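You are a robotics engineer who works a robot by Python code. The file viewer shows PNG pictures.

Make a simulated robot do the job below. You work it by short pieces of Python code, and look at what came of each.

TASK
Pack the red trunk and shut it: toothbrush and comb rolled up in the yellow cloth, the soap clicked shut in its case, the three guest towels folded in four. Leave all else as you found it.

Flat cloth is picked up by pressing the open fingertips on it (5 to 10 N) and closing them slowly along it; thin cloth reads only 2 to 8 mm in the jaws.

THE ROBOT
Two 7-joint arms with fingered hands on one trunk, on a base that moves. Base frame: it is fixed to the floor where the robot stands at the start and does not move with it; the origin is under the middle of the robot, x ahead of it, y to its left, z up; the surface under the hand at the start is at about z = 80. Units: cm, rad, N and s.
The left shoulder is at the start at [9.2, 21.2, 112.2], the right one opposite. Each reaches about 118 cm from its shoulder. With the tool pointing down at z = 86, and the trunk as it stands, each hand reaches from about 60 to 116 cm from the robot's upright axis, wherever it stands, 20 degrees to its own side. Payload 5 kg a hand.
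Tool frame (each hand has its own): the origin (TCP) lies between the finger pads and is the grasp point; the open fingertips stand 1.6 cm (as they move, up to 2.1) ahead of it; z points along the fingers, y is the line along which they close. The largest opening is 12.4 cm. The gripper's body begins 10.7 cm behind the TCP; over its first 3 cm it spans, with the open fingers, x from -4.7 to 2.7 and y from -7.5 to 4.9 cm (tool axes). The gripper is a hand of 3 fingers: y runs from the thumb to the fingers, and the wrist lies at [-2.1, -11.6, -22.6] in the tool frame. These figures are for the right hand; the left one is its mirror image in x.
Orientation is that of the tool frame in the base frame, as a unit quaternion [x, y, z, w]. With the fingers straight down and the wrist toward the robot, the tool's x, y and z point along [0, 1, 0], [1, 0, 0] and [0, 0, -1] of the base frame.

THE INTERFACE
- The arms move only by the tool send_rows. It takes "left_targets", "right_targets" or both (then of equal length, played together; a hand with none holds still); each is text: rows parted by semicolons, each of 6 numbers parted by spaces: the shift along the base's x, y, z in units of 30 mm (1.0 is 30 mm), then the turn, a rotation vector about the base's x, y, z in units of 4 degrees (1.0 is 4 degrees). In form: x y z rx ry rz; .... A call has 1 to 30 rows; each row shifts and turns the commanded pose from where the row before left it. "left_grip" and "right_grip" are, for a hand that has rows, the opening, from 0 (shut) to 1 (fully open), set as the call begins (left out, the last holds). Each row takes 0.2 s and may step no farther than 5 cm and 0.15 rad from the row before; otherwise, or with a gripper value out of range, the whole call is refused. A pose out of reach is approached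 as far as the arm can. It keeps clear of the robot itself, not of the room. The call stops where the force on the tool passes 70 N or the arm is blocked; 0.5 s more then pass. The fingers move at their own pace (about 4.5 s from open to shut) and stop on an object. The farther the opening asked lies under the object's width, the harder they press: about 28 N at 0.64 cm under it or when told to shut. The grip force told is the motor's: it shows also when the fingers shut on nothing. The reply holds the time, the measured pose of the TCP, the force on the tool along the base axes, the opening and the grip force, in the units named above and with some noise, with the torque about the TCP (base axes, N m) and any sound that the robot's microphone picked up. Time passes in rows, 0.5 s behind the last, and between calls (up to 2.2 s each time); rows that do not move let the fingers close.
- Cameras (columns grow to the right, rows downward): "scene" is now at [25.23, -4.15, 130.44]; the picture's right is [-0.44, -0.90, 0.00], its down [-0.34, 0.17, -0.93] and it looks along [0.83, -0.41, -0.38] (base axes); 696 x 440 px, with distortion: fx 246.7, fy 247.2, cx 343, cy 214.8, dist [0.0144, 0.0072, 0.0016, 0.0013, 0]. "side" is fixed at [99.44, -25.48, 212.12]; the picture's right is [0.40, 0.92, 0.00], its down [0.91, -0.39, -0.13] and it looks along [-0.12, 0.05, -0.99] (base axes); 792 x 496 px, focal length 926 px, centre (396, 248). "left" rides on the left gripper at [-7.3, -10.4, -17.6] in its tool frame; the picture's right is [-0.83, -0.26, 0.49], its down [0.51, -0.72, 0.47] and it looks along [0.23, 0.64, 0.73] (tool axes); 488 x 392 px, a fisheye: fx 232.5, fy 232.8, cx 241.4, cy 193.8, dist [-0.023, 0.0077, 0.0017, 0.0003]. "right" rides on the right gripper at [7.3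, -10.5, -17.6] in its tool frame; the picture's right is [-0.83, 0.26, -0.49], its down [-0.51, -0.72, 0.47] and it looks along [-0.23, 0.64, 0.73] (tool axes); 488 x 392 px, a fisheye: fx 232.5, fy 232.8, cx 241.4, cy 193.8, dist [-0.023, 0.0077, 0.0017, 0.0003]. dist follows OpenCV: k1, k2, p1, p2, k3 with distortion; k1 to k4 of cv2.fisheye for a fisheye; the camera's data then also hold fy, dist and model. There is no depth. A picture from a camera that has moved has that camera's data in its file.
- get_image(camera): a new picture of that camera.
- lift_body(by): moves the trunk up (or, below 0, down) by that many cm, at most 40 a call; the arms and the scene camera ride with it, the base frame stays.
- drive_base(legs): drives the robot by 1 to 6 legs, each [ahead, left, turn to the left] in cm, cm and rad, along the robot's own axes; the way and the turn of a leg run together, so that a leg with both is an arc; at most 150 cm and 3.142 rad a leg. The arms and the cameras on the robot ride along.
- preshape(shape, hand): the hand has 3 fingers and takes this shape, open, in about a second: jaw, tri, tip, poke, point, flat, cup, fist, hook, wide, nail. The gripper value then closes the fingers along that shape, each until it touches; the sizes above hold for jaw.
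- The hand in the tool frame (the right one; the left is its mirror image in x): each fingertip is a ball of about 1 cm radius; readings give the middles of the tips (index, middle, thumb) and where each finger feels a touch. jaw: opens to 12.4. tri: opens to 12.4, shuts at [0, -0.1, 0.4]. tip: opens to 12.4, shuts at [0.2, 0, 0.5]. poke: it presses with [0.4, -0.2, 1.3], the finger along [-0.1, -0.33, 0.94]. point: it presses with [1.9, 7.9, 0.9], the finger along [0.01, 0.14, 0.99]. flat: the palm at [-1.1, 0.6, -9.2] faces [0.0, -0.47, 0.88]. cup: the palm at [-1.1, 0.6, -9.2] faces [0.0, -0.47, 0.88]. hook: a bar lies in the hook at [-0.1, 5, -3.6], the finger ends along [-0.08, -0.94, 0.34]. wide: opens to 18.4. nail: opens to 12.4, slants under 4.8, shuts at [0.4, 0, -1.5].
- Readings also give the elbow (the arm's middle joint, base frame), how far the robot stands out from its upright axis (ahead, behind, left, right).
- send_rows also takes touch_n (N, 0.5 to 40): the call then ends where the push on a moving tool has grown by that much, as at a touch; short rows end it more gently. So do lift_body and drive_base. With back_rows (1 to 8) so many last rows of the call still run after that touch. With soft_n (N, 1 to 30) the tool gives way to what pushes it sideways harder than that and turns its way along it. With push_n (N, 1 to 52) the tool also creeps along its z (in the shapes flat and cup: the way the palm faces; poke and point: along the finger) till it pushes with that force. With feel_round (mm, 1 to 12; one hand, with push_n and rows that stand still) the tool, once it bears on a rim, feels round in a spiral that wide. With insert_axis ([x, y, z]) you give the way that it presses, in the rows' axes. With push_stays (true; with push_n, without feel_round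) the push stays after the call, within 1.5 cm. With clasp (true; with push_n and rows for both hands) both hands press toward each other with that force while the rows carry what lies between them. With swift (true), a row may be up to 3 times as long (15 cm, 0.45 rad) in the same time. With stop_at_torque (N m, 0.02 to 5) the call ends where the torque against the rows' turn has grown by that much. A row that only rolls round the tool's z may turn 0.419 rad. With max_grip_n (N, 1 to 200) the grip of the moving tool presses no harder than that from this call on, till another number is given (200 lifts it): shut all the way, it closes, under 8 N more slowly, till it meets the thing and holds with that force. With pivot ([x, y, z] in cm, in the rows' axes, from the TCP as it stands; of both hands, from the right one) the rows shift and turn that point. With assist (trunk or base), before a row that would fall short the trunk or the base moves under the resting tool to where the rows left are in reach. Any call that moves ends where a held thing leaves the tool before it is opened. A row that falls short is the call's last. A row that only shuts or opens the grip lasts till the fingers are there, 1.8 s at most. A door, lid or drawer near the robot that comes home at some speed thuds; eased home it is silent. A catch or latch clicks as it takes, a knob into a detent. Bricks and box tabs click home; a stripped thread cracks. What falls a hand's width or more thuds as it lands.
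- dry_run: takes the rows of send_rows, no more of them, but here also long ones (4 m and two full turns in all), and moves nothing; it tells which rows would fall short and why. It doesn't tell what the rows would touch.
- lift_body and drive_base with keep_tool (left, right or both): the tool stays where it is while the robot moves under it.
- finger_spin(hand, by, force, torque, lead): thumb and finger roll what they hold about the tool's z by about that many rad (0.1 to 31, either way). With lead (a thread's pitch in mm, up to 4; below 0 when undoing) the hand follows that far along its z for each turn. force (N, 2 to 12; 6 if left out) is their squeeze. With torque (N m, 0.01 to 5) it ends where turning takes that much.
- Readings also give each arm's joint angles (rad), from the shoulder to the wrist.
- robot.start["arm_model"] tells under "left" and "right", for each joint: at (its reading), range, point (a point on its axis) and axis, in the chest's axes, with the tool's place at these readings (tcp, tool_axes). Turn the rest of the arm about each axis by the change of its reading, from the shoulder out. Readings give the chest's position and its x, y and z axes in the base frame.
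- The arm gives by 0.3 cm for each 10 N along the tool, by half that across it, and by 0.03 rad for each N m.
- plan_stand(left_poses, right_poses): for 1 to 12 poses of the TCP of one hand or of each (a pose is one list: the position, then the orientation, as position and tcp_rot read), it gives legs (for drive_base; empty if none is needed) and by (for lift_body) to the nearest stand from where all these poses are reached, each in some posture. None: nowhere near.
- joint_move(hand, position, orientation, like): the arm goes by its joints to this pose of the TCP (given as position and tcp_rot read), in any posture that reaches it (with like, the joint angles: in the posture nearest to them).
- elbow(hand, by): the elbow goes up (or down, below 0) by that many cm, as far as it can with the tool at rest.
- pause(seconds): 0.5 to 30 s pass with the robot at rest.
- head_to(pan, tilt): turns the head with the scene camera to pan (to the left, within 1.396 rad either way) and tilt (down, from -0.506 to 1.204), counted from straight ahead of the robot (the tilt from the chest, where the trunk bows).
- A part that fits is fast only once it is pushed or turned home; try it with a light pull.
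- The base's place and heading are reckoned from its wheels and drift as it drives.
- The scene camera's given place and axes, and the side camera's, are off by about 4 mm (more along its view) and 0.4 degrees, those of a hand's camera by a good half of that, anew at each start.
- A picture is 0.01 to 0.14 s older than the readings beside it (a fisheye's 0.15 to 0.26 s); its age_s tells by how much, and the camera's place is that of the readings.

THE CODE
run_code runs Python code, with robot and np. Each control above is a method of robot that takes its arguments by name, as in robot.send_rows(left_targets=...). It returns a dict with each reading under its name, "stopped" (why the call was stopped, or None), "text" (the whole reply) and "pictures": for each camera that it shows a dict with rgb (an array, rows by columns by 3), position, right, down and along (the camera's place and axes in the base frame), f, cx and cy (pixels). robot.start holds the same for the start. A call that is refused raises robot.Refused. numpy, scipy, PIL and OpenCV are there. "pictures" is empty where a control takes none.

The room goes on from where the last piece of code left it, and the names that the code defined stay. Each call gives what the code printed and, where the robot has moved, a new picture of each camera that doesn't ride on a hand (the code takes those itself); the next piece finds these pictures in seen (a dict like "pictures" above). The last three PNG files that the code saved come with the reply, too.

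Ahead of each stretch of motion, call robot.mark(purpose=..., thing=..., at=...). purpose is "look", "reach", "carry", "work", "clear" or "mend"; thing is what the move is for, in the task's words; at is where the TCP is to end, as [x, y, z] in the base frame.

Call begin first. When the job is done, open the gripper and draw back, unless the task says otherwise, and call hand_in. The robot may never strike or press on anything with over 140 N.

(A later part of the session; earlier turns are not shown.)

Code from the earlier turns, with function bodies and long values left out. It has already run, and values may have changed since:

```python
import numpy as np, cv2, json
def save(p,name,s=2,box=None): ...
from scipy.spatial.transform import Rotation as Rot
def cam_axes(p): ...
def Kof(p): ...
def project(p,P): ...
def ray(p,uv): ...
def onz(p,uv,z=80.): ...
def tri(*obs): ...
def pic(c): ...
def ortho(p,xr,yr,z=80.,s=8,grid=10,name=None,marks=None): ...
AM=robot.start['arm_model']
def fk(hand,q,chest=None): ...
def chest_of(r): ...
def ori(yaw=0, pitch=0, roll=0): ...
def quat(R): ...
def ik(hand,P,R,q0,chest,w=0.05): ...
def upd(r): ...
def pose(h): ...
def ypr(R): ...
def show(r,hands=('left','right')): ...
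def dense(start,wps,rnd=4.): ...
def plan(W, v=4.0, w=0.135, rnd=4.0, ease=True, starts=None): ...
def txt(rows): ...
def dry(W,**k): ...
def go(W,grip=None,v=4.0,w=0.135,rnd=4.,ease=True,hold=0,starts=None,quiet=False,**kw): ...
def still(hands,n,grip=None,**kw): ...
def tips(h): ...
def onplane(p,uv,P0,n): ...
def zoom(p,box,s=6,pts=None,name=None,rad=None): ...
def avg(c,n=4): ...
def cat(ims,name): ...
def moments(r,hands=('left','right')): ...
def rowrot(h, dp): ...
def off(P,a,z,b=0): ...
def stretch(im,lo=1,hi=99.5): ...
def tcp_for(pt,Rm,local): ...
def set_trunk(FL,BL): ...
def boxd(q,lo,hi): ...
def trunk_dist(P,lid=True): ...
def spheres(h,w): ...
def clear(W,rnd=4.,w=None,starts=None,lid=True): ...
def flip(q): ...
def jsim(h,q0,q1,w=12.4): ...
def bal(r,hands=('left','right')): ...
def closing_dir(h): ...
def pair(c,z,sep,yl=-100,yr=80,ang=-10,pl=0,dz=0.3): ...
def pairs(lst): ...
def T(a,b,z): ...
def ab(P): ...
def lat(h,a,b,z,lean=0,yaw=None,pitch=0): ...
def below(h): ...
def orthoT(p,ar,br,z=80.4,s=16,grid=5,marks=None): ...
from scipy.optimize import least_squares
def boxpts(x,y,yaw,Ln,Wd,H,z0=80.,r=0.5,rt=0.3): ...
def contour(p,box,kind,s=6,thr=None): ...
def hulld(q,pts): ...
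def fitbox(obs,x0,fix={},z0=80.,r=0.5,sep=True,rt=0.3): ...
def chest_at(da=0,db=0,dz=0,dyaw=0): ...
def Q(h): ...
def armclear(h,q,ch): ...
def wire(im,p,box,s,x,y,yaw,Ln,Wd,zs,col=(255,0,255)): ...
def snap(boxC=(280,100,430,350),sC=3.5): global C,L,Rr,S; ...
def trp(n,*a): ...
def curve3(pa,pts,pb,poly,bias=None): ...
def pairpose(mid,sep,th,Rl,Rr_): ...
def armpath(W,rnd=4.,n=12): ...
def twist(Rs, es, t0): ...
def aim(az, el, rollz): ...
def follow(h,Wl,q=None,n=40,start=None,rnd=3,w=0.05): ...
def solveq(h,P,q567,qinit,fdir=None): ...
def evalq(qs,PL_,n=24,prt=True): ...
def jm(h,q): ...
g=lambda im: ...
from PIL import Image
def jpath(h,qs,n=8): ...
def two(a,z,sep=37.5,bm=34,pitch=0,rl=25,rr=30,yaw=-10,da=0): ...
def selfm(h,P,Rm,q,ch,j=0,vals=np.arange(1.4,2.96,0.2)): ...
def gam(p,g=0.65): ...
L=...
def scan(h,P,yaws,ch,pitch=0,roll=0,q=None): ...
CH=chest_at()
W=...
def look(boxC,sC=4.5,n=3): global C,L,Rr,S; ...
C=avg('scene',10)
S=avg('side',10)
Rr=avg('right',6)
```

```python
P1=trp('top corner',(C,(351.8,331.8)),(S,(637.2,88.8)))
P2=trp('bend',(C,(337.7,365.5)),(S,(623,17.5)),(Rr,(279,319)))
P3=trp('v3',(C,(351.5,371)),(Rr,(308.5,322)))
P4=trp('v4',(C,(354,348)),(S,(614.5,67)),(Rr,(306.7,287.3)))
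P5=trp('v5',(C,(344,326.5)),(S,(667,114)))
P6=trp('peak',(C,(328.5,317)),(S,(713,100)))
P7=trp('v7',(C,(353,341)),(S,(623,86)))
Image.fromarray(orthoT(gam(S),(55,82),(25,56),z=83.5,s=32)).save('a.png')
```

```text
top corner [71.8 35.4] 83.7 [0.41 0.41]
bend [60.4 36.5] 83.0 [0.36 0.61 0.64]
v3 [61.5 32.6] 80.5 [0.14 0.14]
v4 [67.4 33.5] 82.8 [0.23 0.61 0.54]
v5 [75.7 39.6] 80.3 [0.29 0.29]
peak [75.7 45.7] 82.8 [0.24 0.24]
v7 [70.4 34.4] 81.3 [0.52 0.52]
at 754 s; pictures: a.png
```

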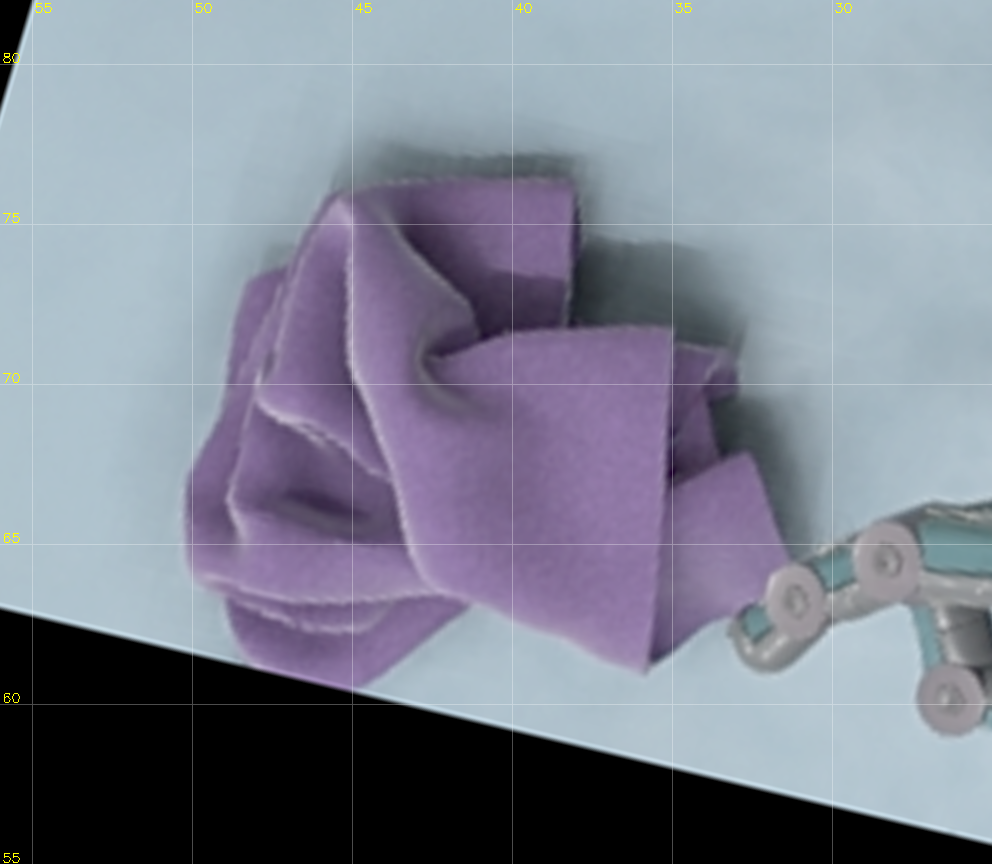

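```python
CH=chest_at()
Rg=ori(112,32,0)
Ppre=T(74,30.5,88.5); Pg=T(70.6,36.6,84.2)
W={'right':[(T(70,26,98),ori(60,15,40)),(Ppre,Rg)],'left':[(T(67,56,124),ori(-75,0,-25)),(T(66,68,108),ori(-15,0,-70))]}
d=dry(W,w=0.13); print(armpath(W),clear(W,w=4.5))
W3={'right':W['right']+[(Pg,Rg)]}
print(armpath(W3),clear(W3,w=4.5)); print(follow('right',W3['right'],n=7).round(1)); print(follow('left',W['left'],n=5).round(1))
```

```text
21 rows: every row is in reach
left fingertips at the last pose, as now bent (base frame): [[77.2, 54.8, 108.3], [78.1, 61.9, 108.9], [75.6, 55.6, 107.8]]
right fingertips at the last pose, as now bent (base frame): [[77.0, 19.9, 89.8], [80.6, 14.6, 93.1], [79.2, 14.7, 86.4]]
{'right': (6.4, np.float64(0.1), 0.0, [47.0, -8.0, 115.0], [1.3, -0.0, -1.0, 0.4, 2.0, -1.6, -1.9]), 'left': (26.7, np.float64(2.0), 0.0, [29.0, 79.0, 126.0], [1.0, 1.3, -1.0, 1.2, 2.8, -1.1, -0.4])} {'right': (6.3, 9, 2.0), 'left': (27.6, 11, 2.0)}
{'right': (6.5, np.float64(0.1), 0.0, [46.0, -4.0, 113.0], [1.2, -0.1, -1.0, 0.3, 2.0, -1.6, -1.9])} {'right': (2.0, 9, 3.0)}
[[  0.    0.9   0.7  -1.1   1.8   2.   -0.3   0.4   0.   25.2 -39.  109.1]
 [  0.5   1.    0.6  -1.    1.5   2.1  -0.8  -0.2   0.   31.6 -32.9 108.2]
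 [  1.    1.2   0.4  -1.1   1.2   2.1  -1.2  -0.6   0.   39.6 -26.6 112.3]
 [  1.5   1.2   0.2  -1.    0.9   2.1  -1.4  -1.2   0.   42.6 -19.1 111.7]
 [  2.    1.3   0.   -1.    0.5   2.1  -1.6  -1.8   0.   46.   -9.6 114.3]
 [  2.5   1.3  -0.   -1.    0.4   2.1  -1.6  -1.9   0.   46.1  -6.4 114.1]
 [  3.    1.2  -0.1  -1.    0.3   2.1  -1.6  -1.9   0.   45.7  -4.1 113.4]]
[[  0.    2.    0.7  -1.3   1.3   2.3  -2.   -1.5   0.   49.7  60.5 143.5]
 [  0.5   1.9   0.9  -1.4   1.3   2.3  -1.8  -1.1   0.   46.3  66.  140.2]
 [  1.    1.8   1.   -1.5   1.3   2.3  -1.6  -0.7   0.   41.9  71.  137.6]
 [  1.5   1.6   1.2  -1.5   1.2   2.6  -1.3  -0.6   0.   36.   75.7 132.6]
 [  2.    1.    1.3  -1.    1.2   2.8  -1.1  -0.4   0.   28.6  78.7 125.6]]
at 754 s; pictures: scene, side
```

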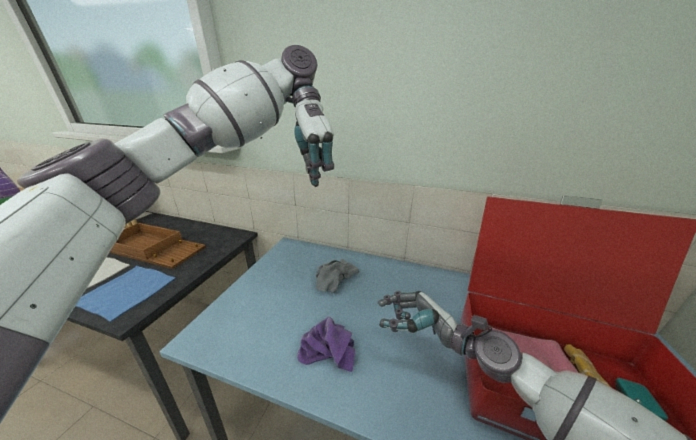

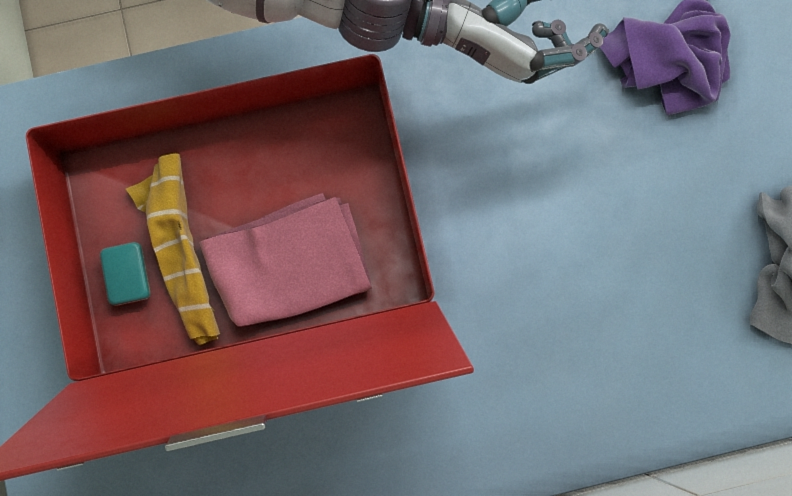

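```python
Rg=ori(104,32,0)
Ppre=T(73.2,30,88.5)
W={'right':[(T(70,26,98),ori(58,15,40)),(Ppre,Rg)],'left':[(T(67,55,123),ori(-75,0,-15)),(T(68,64,106),ori(-15,0,-45))]}
robot.mark(purpose='mend',thing='purple guest towel',at=[float(x) for x in T(70.6,36.6,84.2)])
r=go(W,grip={'left':4.5})
print(Q('right').round(2),Q('left').round(2))
look((285,290,420,390),7,n=6)
zoom(gam(Rr),(130,130,330,300),5,name='c.png')
```

```text
t 759.1 stopped: None
  right [77.27, 16.86, 88.44] ypr [104.1  32.1   0.1] F [-0.1, -0.9, -0.3] w 4.44 gf 0.1 elb [42.81, -15.1, 110.19]
  left [77.96, 51.24, 106.0] ypr [-15.3   0.  -45.1] F [-0.6, 0.1, 0.2] w 4.58 gf 0.1 elb [29.2, 79.41, 131.2]
  > left joints allow a turn about the tool's z of: [1.745, -2.967]
  > right joints allow a turn about the tool's z of: [4.538, -0.524]
[ 1.17  0.14 -0.96  0.74  2.03 -1.45 -1.68] [ 1.43  1.33 -1.47  1.47  2.46 -0.76 -0.24]
at 759 s; pictures: scene, side, a.png, b.png, c.png
```

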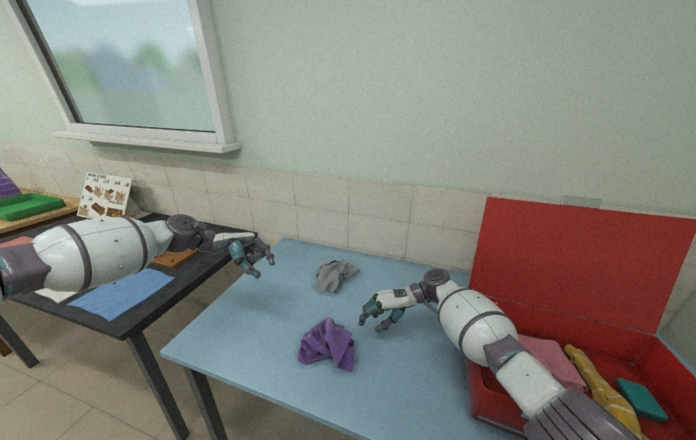

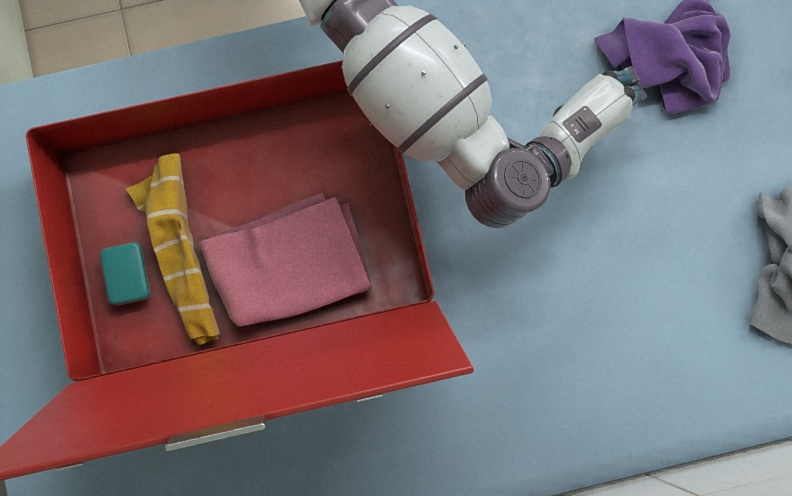

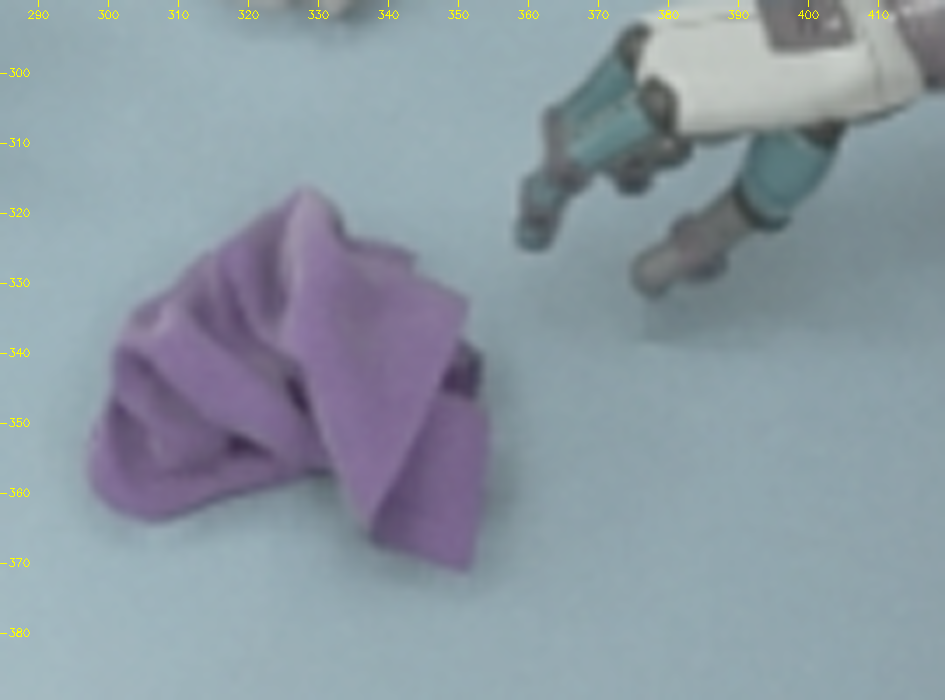

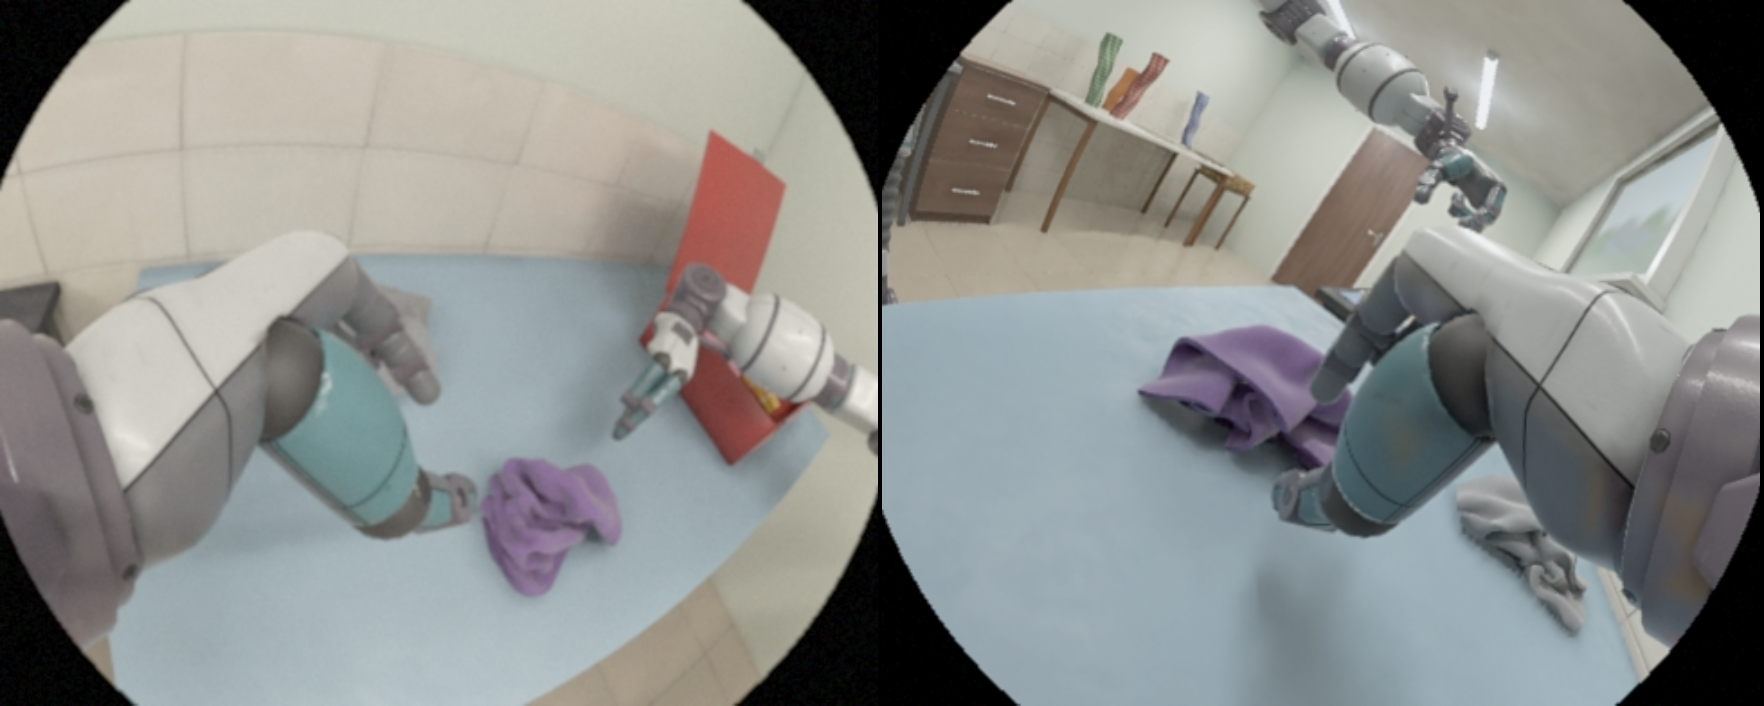

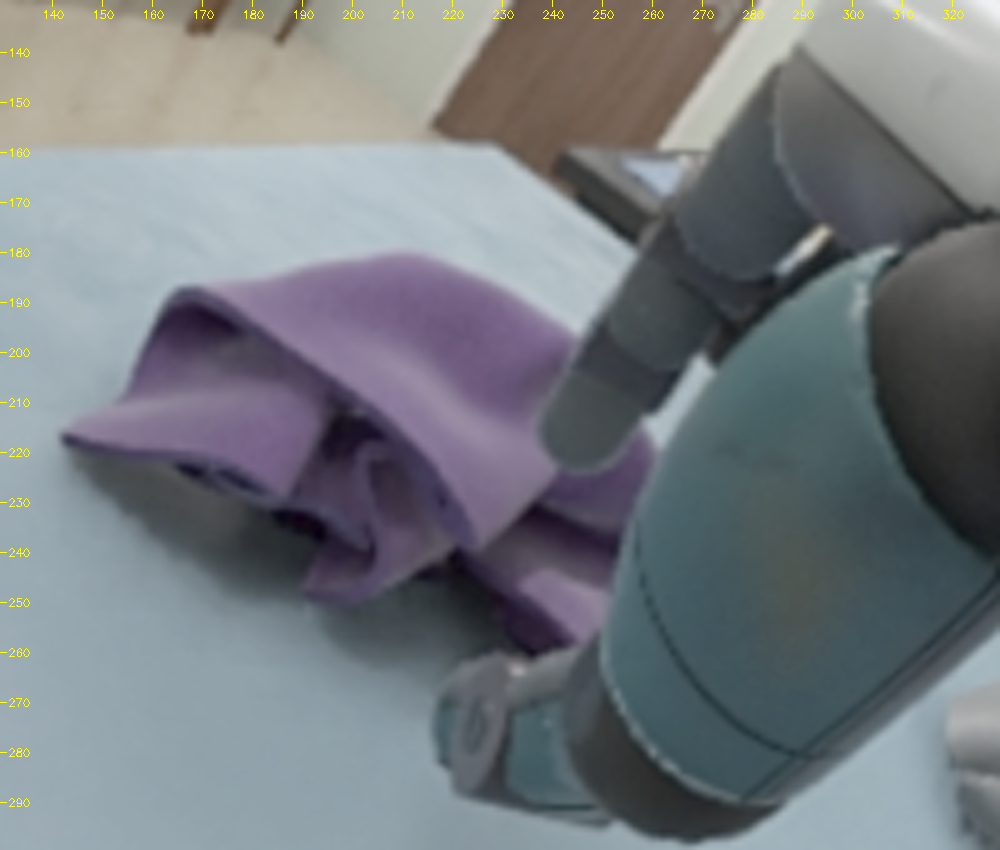

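```python
Rr=avg('right',10); S=avg('side',10)
zoom(gam(Rr),(132,175,262,265),9,name='c.png'); zoom(gam(S),(585,5,665,100),10,name='b.png')
trp('v3',(Rr,(142,217)),(S,(594.5,39)),(C,(351.5,371)))
trp('v3',(Rr,(142,217)),(S,(594.5,39)))
trp('v4',(Rr,(187,229)),(S,(614.5,67)))
trp('bend',(Rr,(166,188)),(S,(623,17.5)))
trp('top',(Rr,(224,238)),(S,(637.2,88.8)))
trp('v7',(Rr,(191,248)),(S,(620,80)))
```

```text
v3 [61.7 32.3] 80.4 [0.44 0.63 0.32]
v3 [62.2 31.5] 81.4 [0.33 0.33]
v4 [67.6 32.5] 83.9 [0.34 0.34]
bend [61.2 35.4] 84.6 [0.22 0.22]
top [71.6 34.6] 85.0 [0.52 0.52]
v7 [69.  33.6] 81.5 [0.37 0.37]
at 759 s; pictures: c.png, b.png
```

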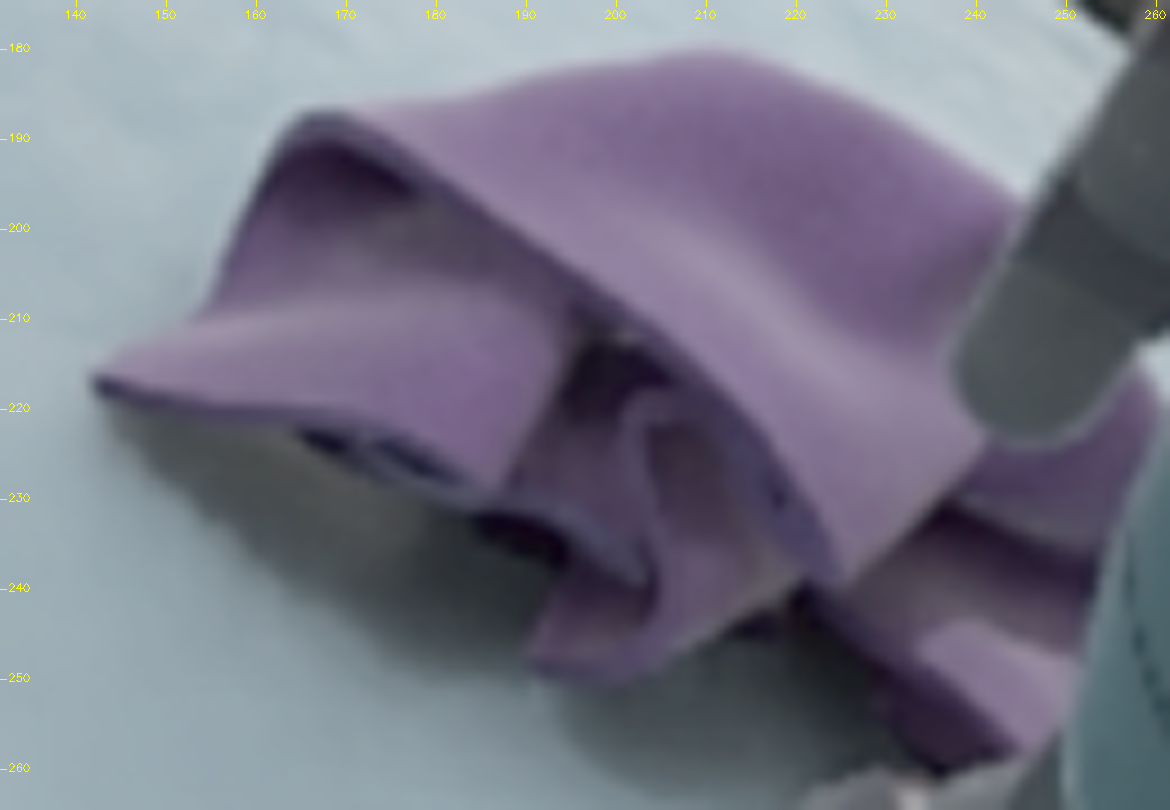

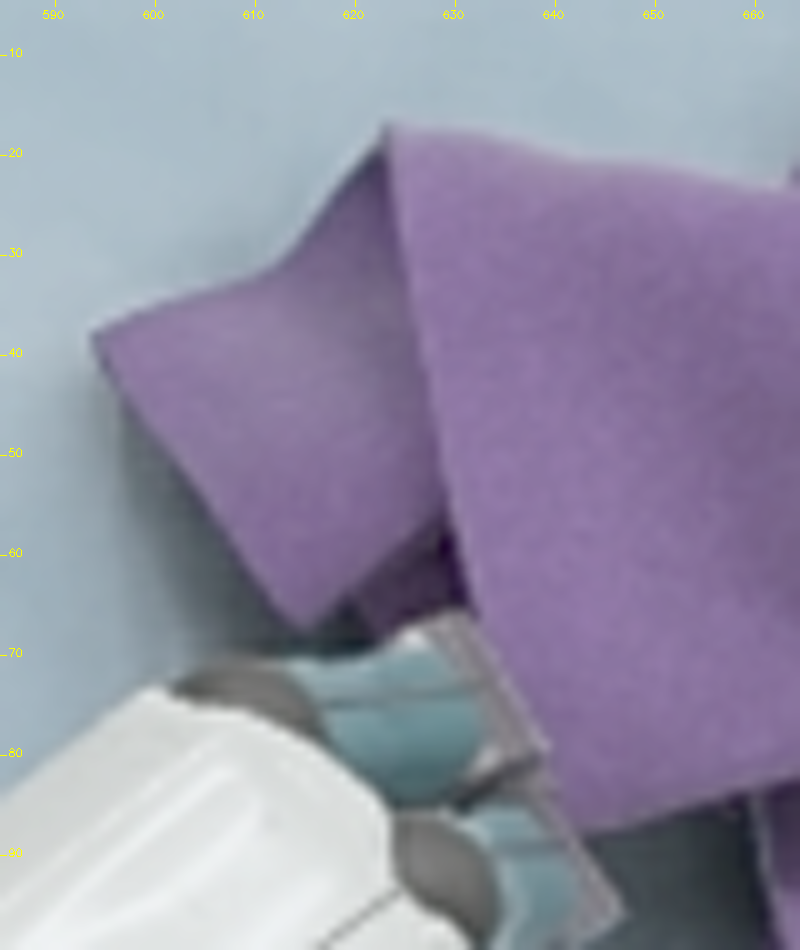

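```python
Rr0=Rr
Rg=ori(60,32,0)
W={'right':[(T(67,26.5,87.5),ori(80,32,0)),(T(63.5,27.5,84.8),Rg)]}
W3={'right':W['right']+[(T(64.5,35.5,83.3),Rg)]}
print(armpath(W3),clear(W3,w=4.5)); print(follow('right',W3['right'],n=7).round(1))
for row in follow('right',W3['right'],n=7): print(armclear('right',row[1:8],chest_at())[0])
```

```text
{'right': (-0.1, np.float64(1.6), 0.0, [27.0, -25.0, 99.0], [0.8, 0.4, -1.0, 1.6, 1.3, -0.4, -0.7])} {'right': (1.1, 9, 3.0)}
[[  0.    1.2   0.1  -1.    0.7   2.   -1.4  -1.7   0.   42.8 -15.1 110.2]
 [  0.5   1.    0.3  -0.9   1.1   2.   -1.2  -1.5   0.   36.1 -22.9 105.3]
 [  1.    0.9   0.4  -0.9   1.4   1.9  -0.9  -1.3   0.   30.2 -27.8 102.8]
 [  1.5   0.8   0.5  -0.9   1.6   1.7  -0.7  -1.1   0.   26.4 -30.1 101.5]
 [  2.    0.7   0.5  -0.9   1.7   1.4  -0.5  -0.8   0.   23.5 -29.9  99.6]
 [  2.5   0.7   0.5  -0.9   1.6   1.4  -0.5  -0.7   0.   24.6 -27.4  98.7]
 [  3.    0.8   0.4  -1.    1.6   1.3  -0.5  -0.7   0.   26.3 -24.1  98. ]]
[np.float64(17.0), np.float64(5.6)]
[np.float64(17.6), np.float64(2.5)]
[np.float64(20.8), np.float64(1.0)]
[np.float64(23.5), np.float64(0.0)]
[np.float64(25.9), np.float64(1.1)]
[np.float64(25.0), np.float64(2.6)]
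[np.float64(23.9), np.float64(4.2)]
at 759 s; pictures: none, as the robot has not moved
```

```python
def elbq(h,q,by,ch=None):
    ch=ch or chest_at(); P,Rm,pts,_=fk(h,q,ch); z=pts[3][2]+by; rg=np.array(AM[h]['range'])
    def f(x):
        p,Tm,pt,_=fk(h,x,ch); return np.r_[p-P,30*Rot.from_matrix(Tm@Rm.T).as_rotvec(),0.3*(pt[3][2]-z),0.01*(x-q)]
    return least_squares(f,q,bounds=(rg[:,0]+.02,rg[:,1]-.02)).x
for by,pit,zm in ((0,26,93),(10,30,91),(14,32,90)):
    q=elbq('right',Q('right'),by); Rg=ori(58,pit,0)
    Wl=[(T(67,29,zm),ori(78,pit-6,0)),(T(62.5,28,85),Rg),(T(64.3,35,83.3),Rg)]
    print(by,pit,q.round(1))
    for row in follow('right',Wl,q=q,n=7): print('  ',row[1:].round(1),armclear('right',row[1:8],chest_at())[0])
```

```text
0 26 [ 1.2  0.1 -1.   0.7  2.  -1.4 -1.7]
   [  1.2   0.1  -1.    0.7   2.   -1.4  -1.7   0.   42.8 -15.1 110.2] [np.float64(17.0), np.float64(5.6)]
   [  1.1   0.3  -1.    1.2   1.9  -1.1  -1.3   0.   37.5 -23.7 107.3] [np.float64(17.5), np.float64(6.7)]
   [  1.    0.5  -1.    1.5   1.6  -0.9  -0.9   0.   34.2 -28.4 106.9] [np.float64(19.2), np.float64(8.9)]
   [  0.9   0.5  -1.    1.7   1.4  -0.7  -0.7   0.   29.3 -30.4 103.9] [np.float64(21.6), np.float64(5.9)]
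   [  0.7   0.5  -0.9   1.7   1.1  -0.6  -0.5   0.   24.3 -29.5  99.8] [np.float64(25.2), np.float64(4.4)]
   [  0.8   0.4  -1.    1.7   1.1  -0.6  -0.5   0.   25.3 -27.2  99. ] [np.float64(24.5), np.float64(4.6)]
   [  0.8   0.4  -1.    1.6   1.1  -0.6  -0.5   0.   27.  -24.1  98.4] [np.float64(23.3), np.float64(5.5)]
10 30 [ 1.4  0.2 -1.8  0.7  2.8 -1.2 -1.9]
   [  1.4   0.2  -1.8   0.7   2.8  -1.3  -1.9   0.   46.8 -17.9 119.5] [np.float64(22.6), np.float64(7.0)]
   [  1.5   0.4  -1.8   1.2   2.8  -0.8  -1.7   0.   44.2 -27.4 122.8] [np.float64(25.8), np.float64(7.9)]
   [  1.6   0.5  -1.9   1.5   2.8  -0.4  -1.6   0.   42.7 -31.7 126.6] [np.float64(29.6), np.float64(9.2)]
   [  1.5   0.6  -1.9   1.6   2.8  -0.1  -1.6   0.   39.5 -34.7 123.2] [np.float64(27.4), np.float64(5.8)]
   [  1.3   0.6  -1.8   1.7   2.8   0.1  -1.6   0.   36.1 -35.8 117.7] [np.float64(24.3), np.float64(3.5)]
   [  1.3   0.6  -1.8   1.7   2.8   0.1  -1.6   0.   37.4 -33.5 116.4] [np.float64(22.8), np.float64(4.0)]
   [  1.3   0.5  -1.8   1.6   2.8   0.1  -1.6   0.   39.2 -30.4 115.5] [np.float64(21.4), np.float64(4.7)]
14 32 [ 1.5  0.2 -1.8  0.8  2.8 -1.2 -1.9]
   [  1.4   0.2  -1.8   0.7   2.8  -1.3  -1.9   0.   46.8 -17.9 119.6] [np.float64(22.6), np.float64(7.0)]
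   [  1.5   0.4  -1.8   1.2   2.8  -0.8  -1.8   0.   44.  -27.3 122. ] [np.float64(25.2), np.float64(7.0)]
   [  1.5   0.5  -1.9   1.5   2.8  -0.4  -1.6   0.   41.9 -32.  124.6] [np.float64(28.0), np.float64(7.6)]
   [  1.4   0.6  -1.8   1.6   2.8  -0.2  -1.7   0.   38.4 -35.  121.1] [np.float64(26.0), np.float64(4.4)]
   [  1.3   0.6  -1.7   1.7   2.8   0.   -1.7   0.   34.6 -36.  115.6] [np.float64(23.5), np.float64(2.8)]
   [  1.3   0.6  -1.7   1.7   2.8   0.1  -1.7   0.   35.8 -33.8 114.3] [np.float64(22.1), np.float64(3.3)]
   [  1.2   0.5  -1.7   1.6   2.8   0.1  -1.7   0.   37.6 -30.7 113.4] [np.float64(20.6), np.float64(4.0)]
at 759 s; pictures: none, as the robot has not moved
```

```python
Rg=ori(56,28,0)
W={'right':[(T(66.5,29.5,93),ori(76,20,0)),(T(61.5,28.5,85.3),Rg)]}
print(armpath(W))
robot.mark(purpose='reach',thing='purple guest towel',at=[float(x) for x in T(63.8,33.5,83)])
r=go(W,v=2.5,w=0.11,grip={'right':4.0},hold=1)
print(r['right_fingertips'],[ (ab(t),t[2].round(1)) for t in tips('right')])
look((300,320,420,410),8,n=6)
zoom(gam(Rr),(150,130,330,300),5.5,name='c.png')
```

```text
{'right': (4.8, np.float64(1.9), 0.0, [23.0, -31.0, 101.0], [0.7, 0.6, -1.0, 1.8, 1.1, -0.5, -0.3])}
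t 762.0 stopped: None
  right [65.47, 17.49, 85.33] ypr [56.2 28.2 -0. ] F [-0.4, 0.7, -0.1] w 4.03 gf 0.0 elb [24.19, -32.08, 101.69]
  > right joints allow a turn about the tool's z of: [2.967, -4.538]
[[0.14, 2.92, 0.47], [-1.27, -0.35, -5.64], [0.02, -3.1, 0.33]] [(array([62.4, 31.2]), np.float64(86.3)), (array([61.4, 25.4]), np.float64(90.1)), (array([60.4, 26.2]), np.float64(83.6))]
at 762 s; pictures: scene, side, a.png, b.png, c.png
```

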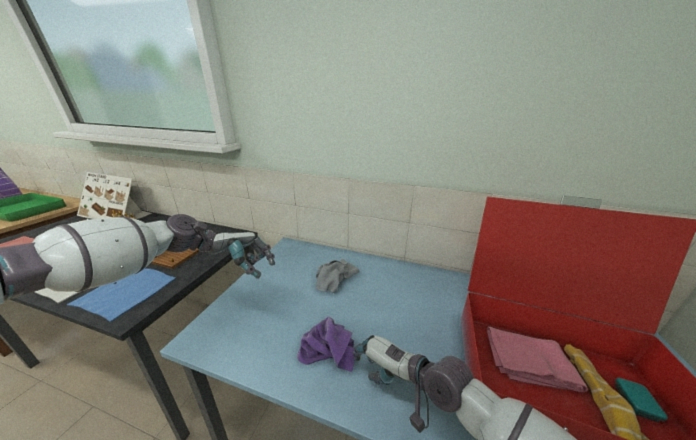

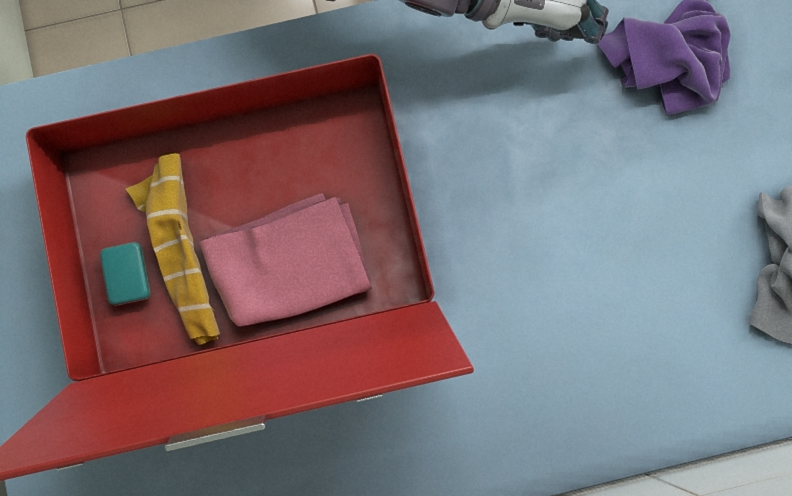

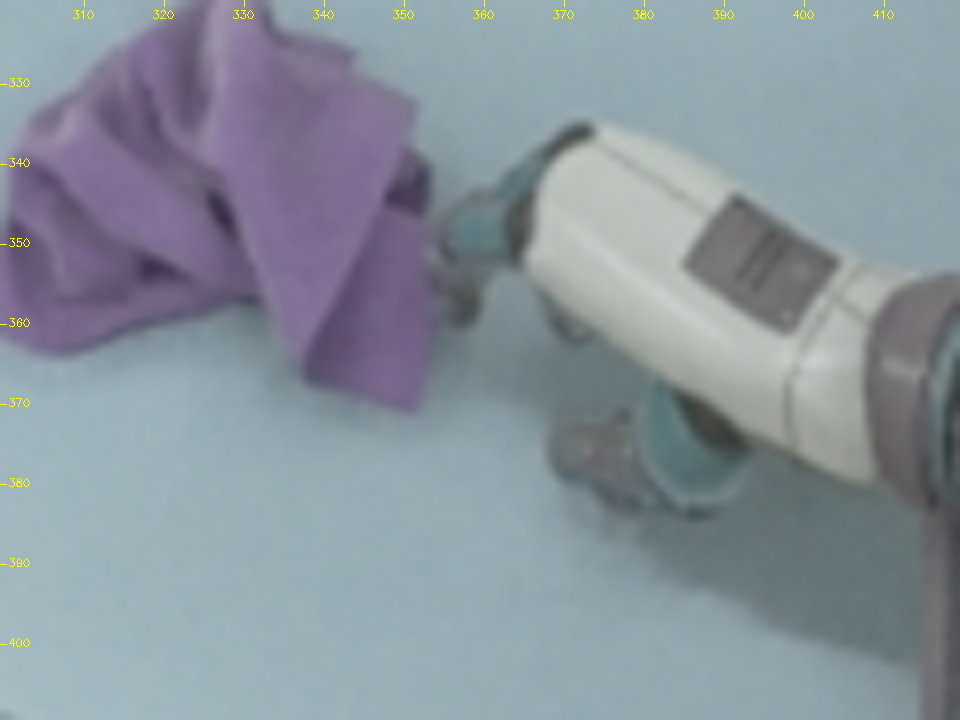

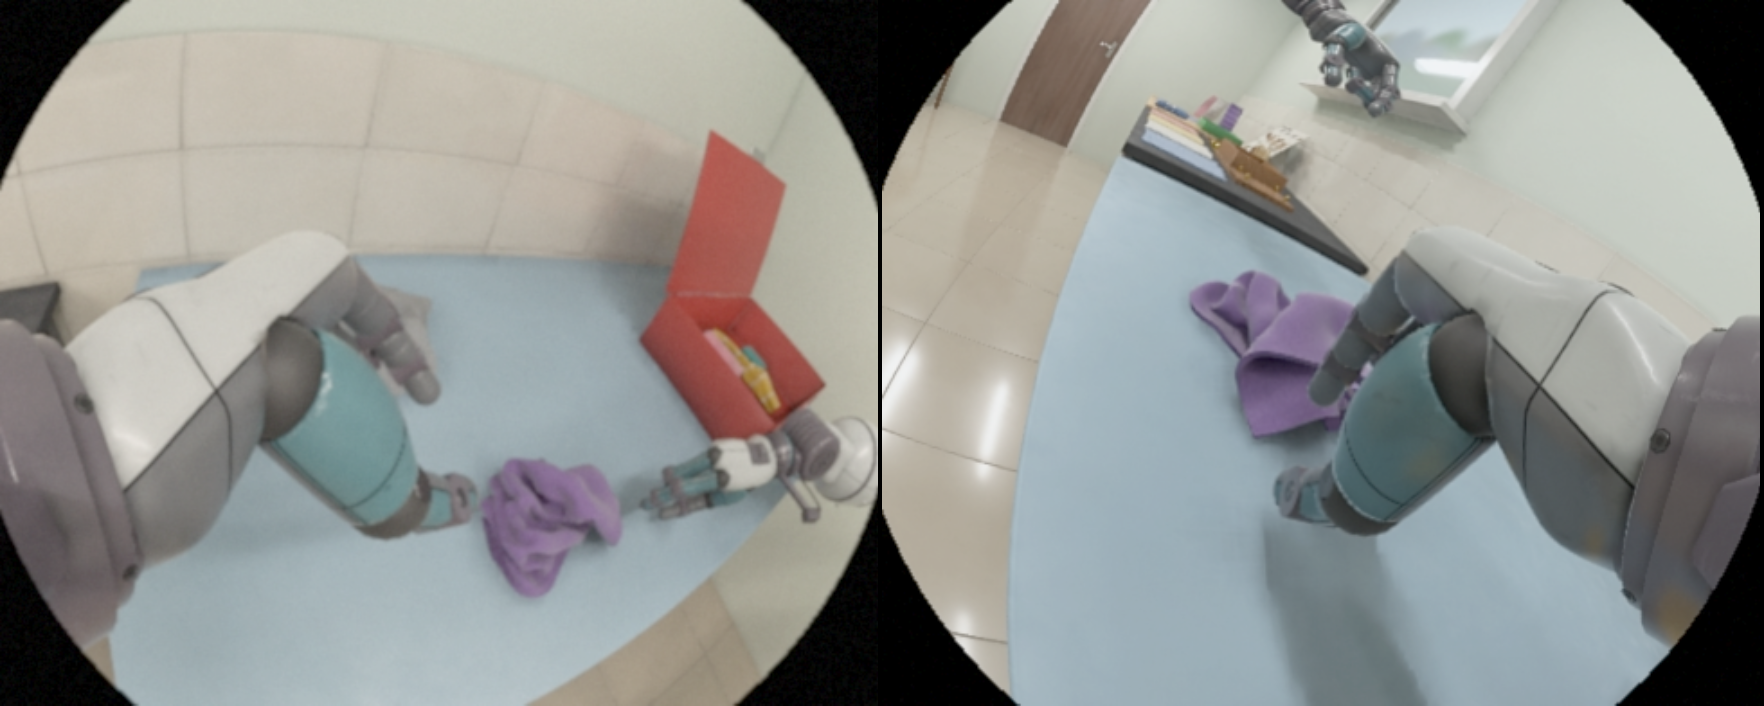

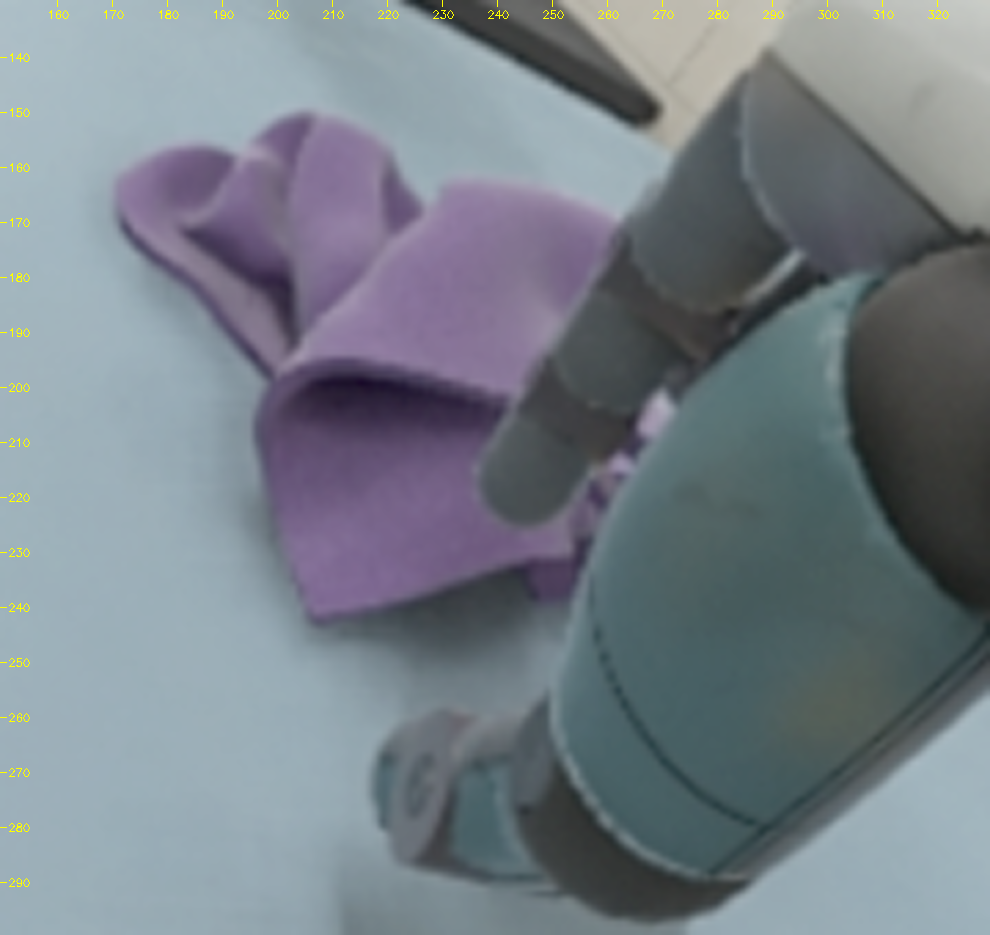

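```python
trp('v3',(Rr0,(142,217)),(Rr,(206.5,242.3)))
trp('bend',(Rr0,(166,188)),(Rr,(204,197)))
# edge points: rays of view 2 against the edge polyline of view 1
e1=np.array([(142,217.5),(150,219.5),(160,220.5),(168,221),(175,223),(181,226),(187,229)],float)
e1d=np.c_[np.interp(np.linspace(0,6,61),np.arange(7),e1[:,0]),np.interp(np.linspace(0,6,61),np.arange(7),e1[:,1])]
for uv in ((215,241.3),(225,238.5),(235,235),(245,232),(252,231)):
    best=min((tri((Rr0,tuple(e)),(Rr,uv)) for e in e1d),key=lambda x:x[1].sum()); print(uv,ab(best[0]),best[0][2].round(1),best[1])
# with a vertical plane through v3-v4 instead
v3=T(61.6,32.4,0); v4=T(67.2,33.5,0); n=np.cross(v4-v3,[0,0,1]); n/=np.linalg.norm(n)
for p_,uvs in ((Rr,((206.5,242.3),(215,241.3),(225,238.5),(235,235),(245,232),(252,231))),(Rr0,e1)):
    for uv in uvs:
        d=ray(p_,tuple(uv))[0]; X=p_['position']+d*((v3-p_['position'])@n)/(d@n); print(ab(X),X[2].round(1),end=' | ')
    print()
```

```text
v3 [61.2 32.6] 80.6 [0.1 0.1]
bend [60.2 36.8] 83.9 [0.01 0.01]
(215, 241.3) [62.3 32.8] 81.0 [0.01 0.01]
(225, 238.5) [63.3 32.9] 81.7 [0.01 0.01]
(235, 235) [64.3 33. ] 82.5 [0. 0.]
(245, 232) [65.7 33.5] 83.0 [0. 0.]
(252, 231) [66.9 33.8] 83.1 [0. 0.]
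[60.9 32.3] 81.1 | [62.  32.5] 81.3 | [63.1 32.7] 81.9 | [64.2 32.9] 82.5 | [65.4 33.2] 83.2 | [66.5 33.4] 83.4 | 
[61.4 32.4] 80.6 | [62.4 32.6] 81.2 | [63.6 32.8] 82.0 | [64.5 33. ] 82.6 | [65.4 33.1] 83.0 | [66.2 33.3] 83.2 | [67.  33.5] 83.3 |
at 762 s; pictures: none, as the robot has not moved
```

```python
Rg=ori(56,42,0)
W={'right':[(T(63.8,30.5,83.3),Rg)]}
W2={'right':[(T(65.0,34.3,83.2),Rg),(T(63.5,34.6,83.35),Rg)]}
Wt={'right':W['right']+W2['right']}
print(armpath(Wt),clear(Wt,w=2))
r=go(W,v=1.0,w=0.06,grip={'right':2.1},hold=1,max_grip_n=20)
print([ (ab(t),t[2].round(1)) for t in tips('right')])
Ra=pic('right')
r=go(W2,v=0.7,rnd=0.8,hold=1,touch_n=4)
print([ (ab(t),t[2].round(1)) for t in tips('right')])
look((300,320,420,410),8,n=6)
zoom(gam(Ra),(170,170,300,300),6,name='b.png')
zoom(gam(Rr),(170,170,300,300),6,name='c.png')
```

```text
{'right': (1.8, np.float64(0.9), 0.0, [24.0, -27.0, 98.0], [0.7, 0.4, -1.0, 1.6, 1.7, -0.3, -1.0])} {'right': (0.9, 9, 1.64)}
t 763.9 stopped: None
  right [68.12, 18.9, 83.29] ypr [55.8 41.8  0. ] F [-0.2, 0.8, -0.1] w 2.15 gf 0.0 elb [22.71, -29.71, 98.98]
  > right joints allow a turn about the tool's z of: [0.0, -4.887]
[(array([64.3, 32.1]), np.float64(84.2)), (array([63.3, 26.3]), np.float64(87.3)), (array([63.3, 29.1]), np.float64(81.6))]
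t 766.9 stopped: None
  right [68.52, 23.06, 83.32] ypr [55.8 41.8  0. ] F [0.2, 1.1, 1.3] w 2.23 gf 0.1 elb [25.4, -27.9, 99.4]
  > right_touch: [-, -, [0.53, -2.6, 1.6]]
  > right joints allow a turn about the tool's z of: [0.0, -4.887]
[(array([64. , 36.3]), np.float64(84.2)), (array([63. , 30.4]), np.float64(87.3)), (array([62.9, 33.3]), np.float64(81.6))]
at 767 s; pictures: scene, side, a.png, b.png, c.png
```

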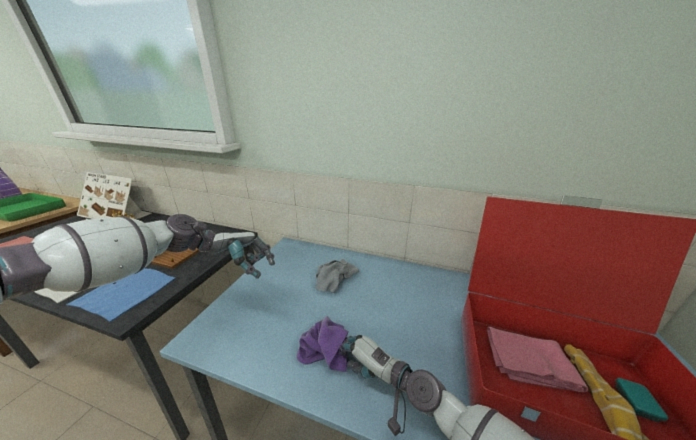

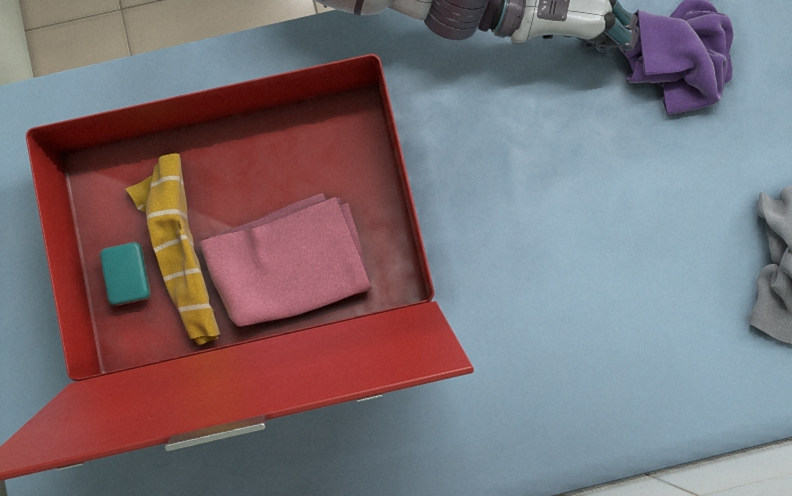

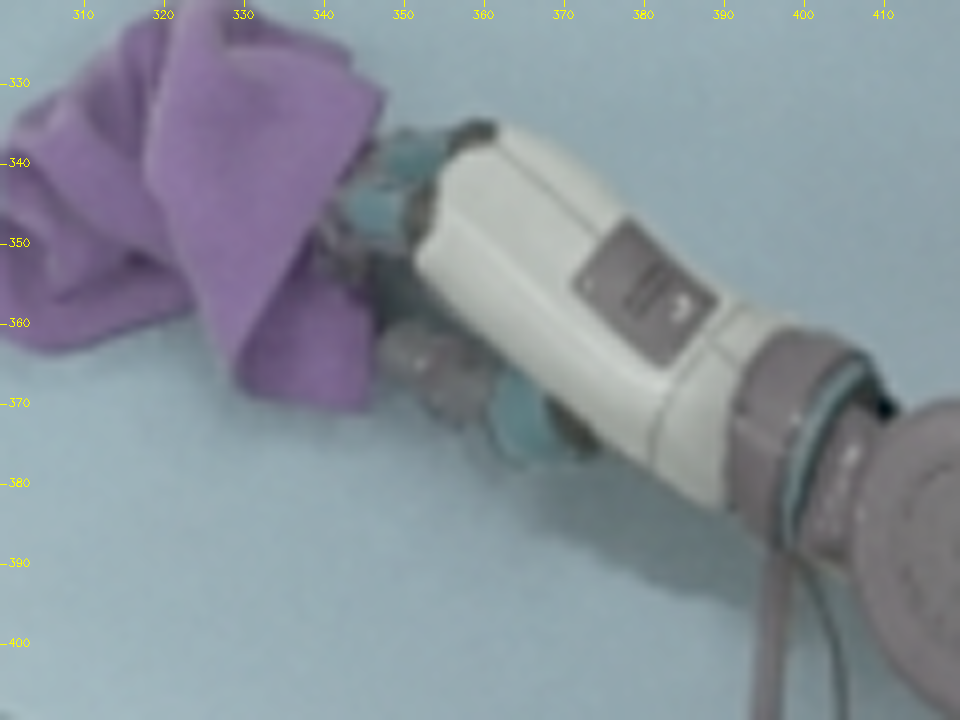

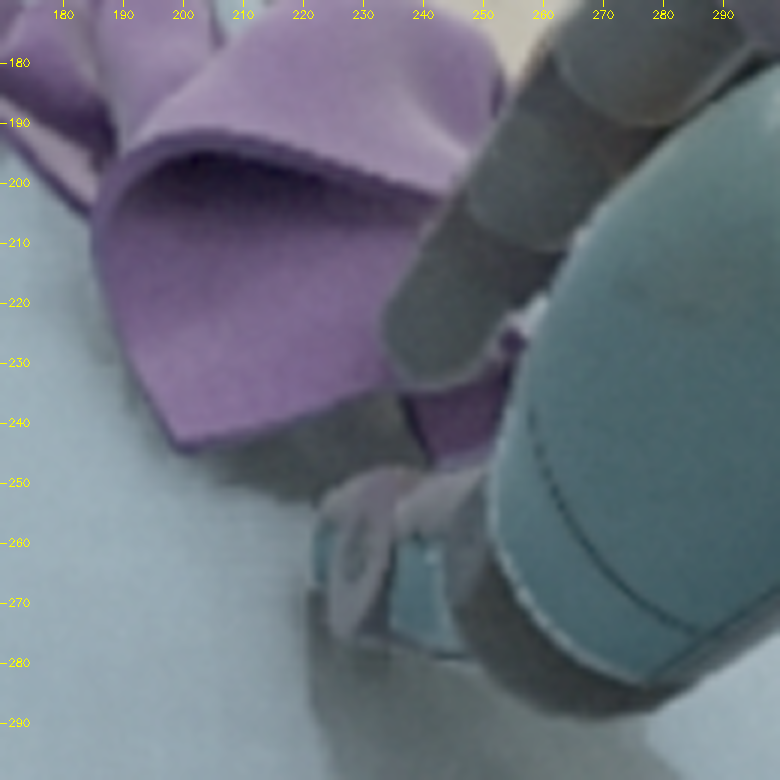

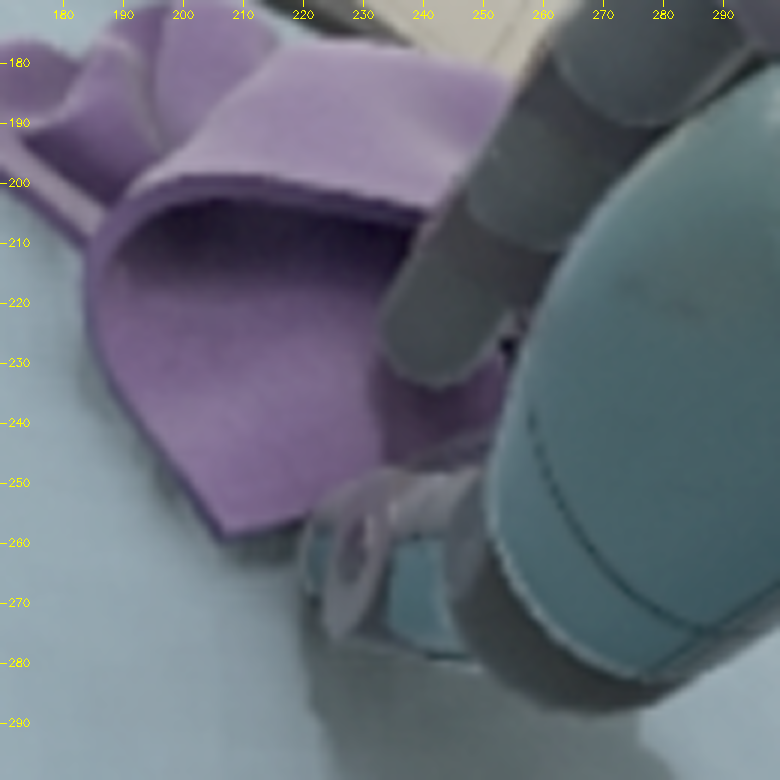

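```python
print(ab(onz(Rr,(207,259),80.6).ravel()), ab(onz(Rr,(240,246),82.6).ravel()), ab(onz(Rr,(220,256),81.4).ravel()))
tp=tips('right'); print(project(C,tp),project(Rr,tp))
C=avg('scene',12)
zoom(gam(C),(322,338,372,385),18,pts=tp,name='a.png')
S=avg('side',8); zoom(gam(S),(570,0,670,70),10,name='b.png')
```

```text
[60.9 34.5] [63.9 35. ] [61.8 34.3]
[[342.686 351.199]
 [360.254 353.341]
 [350.639 363.115]] [[243.657 226.213]
 [293.093 228.822]
 [234.872 263.154]]
at 767 s; pictures: a.png, b.png
```

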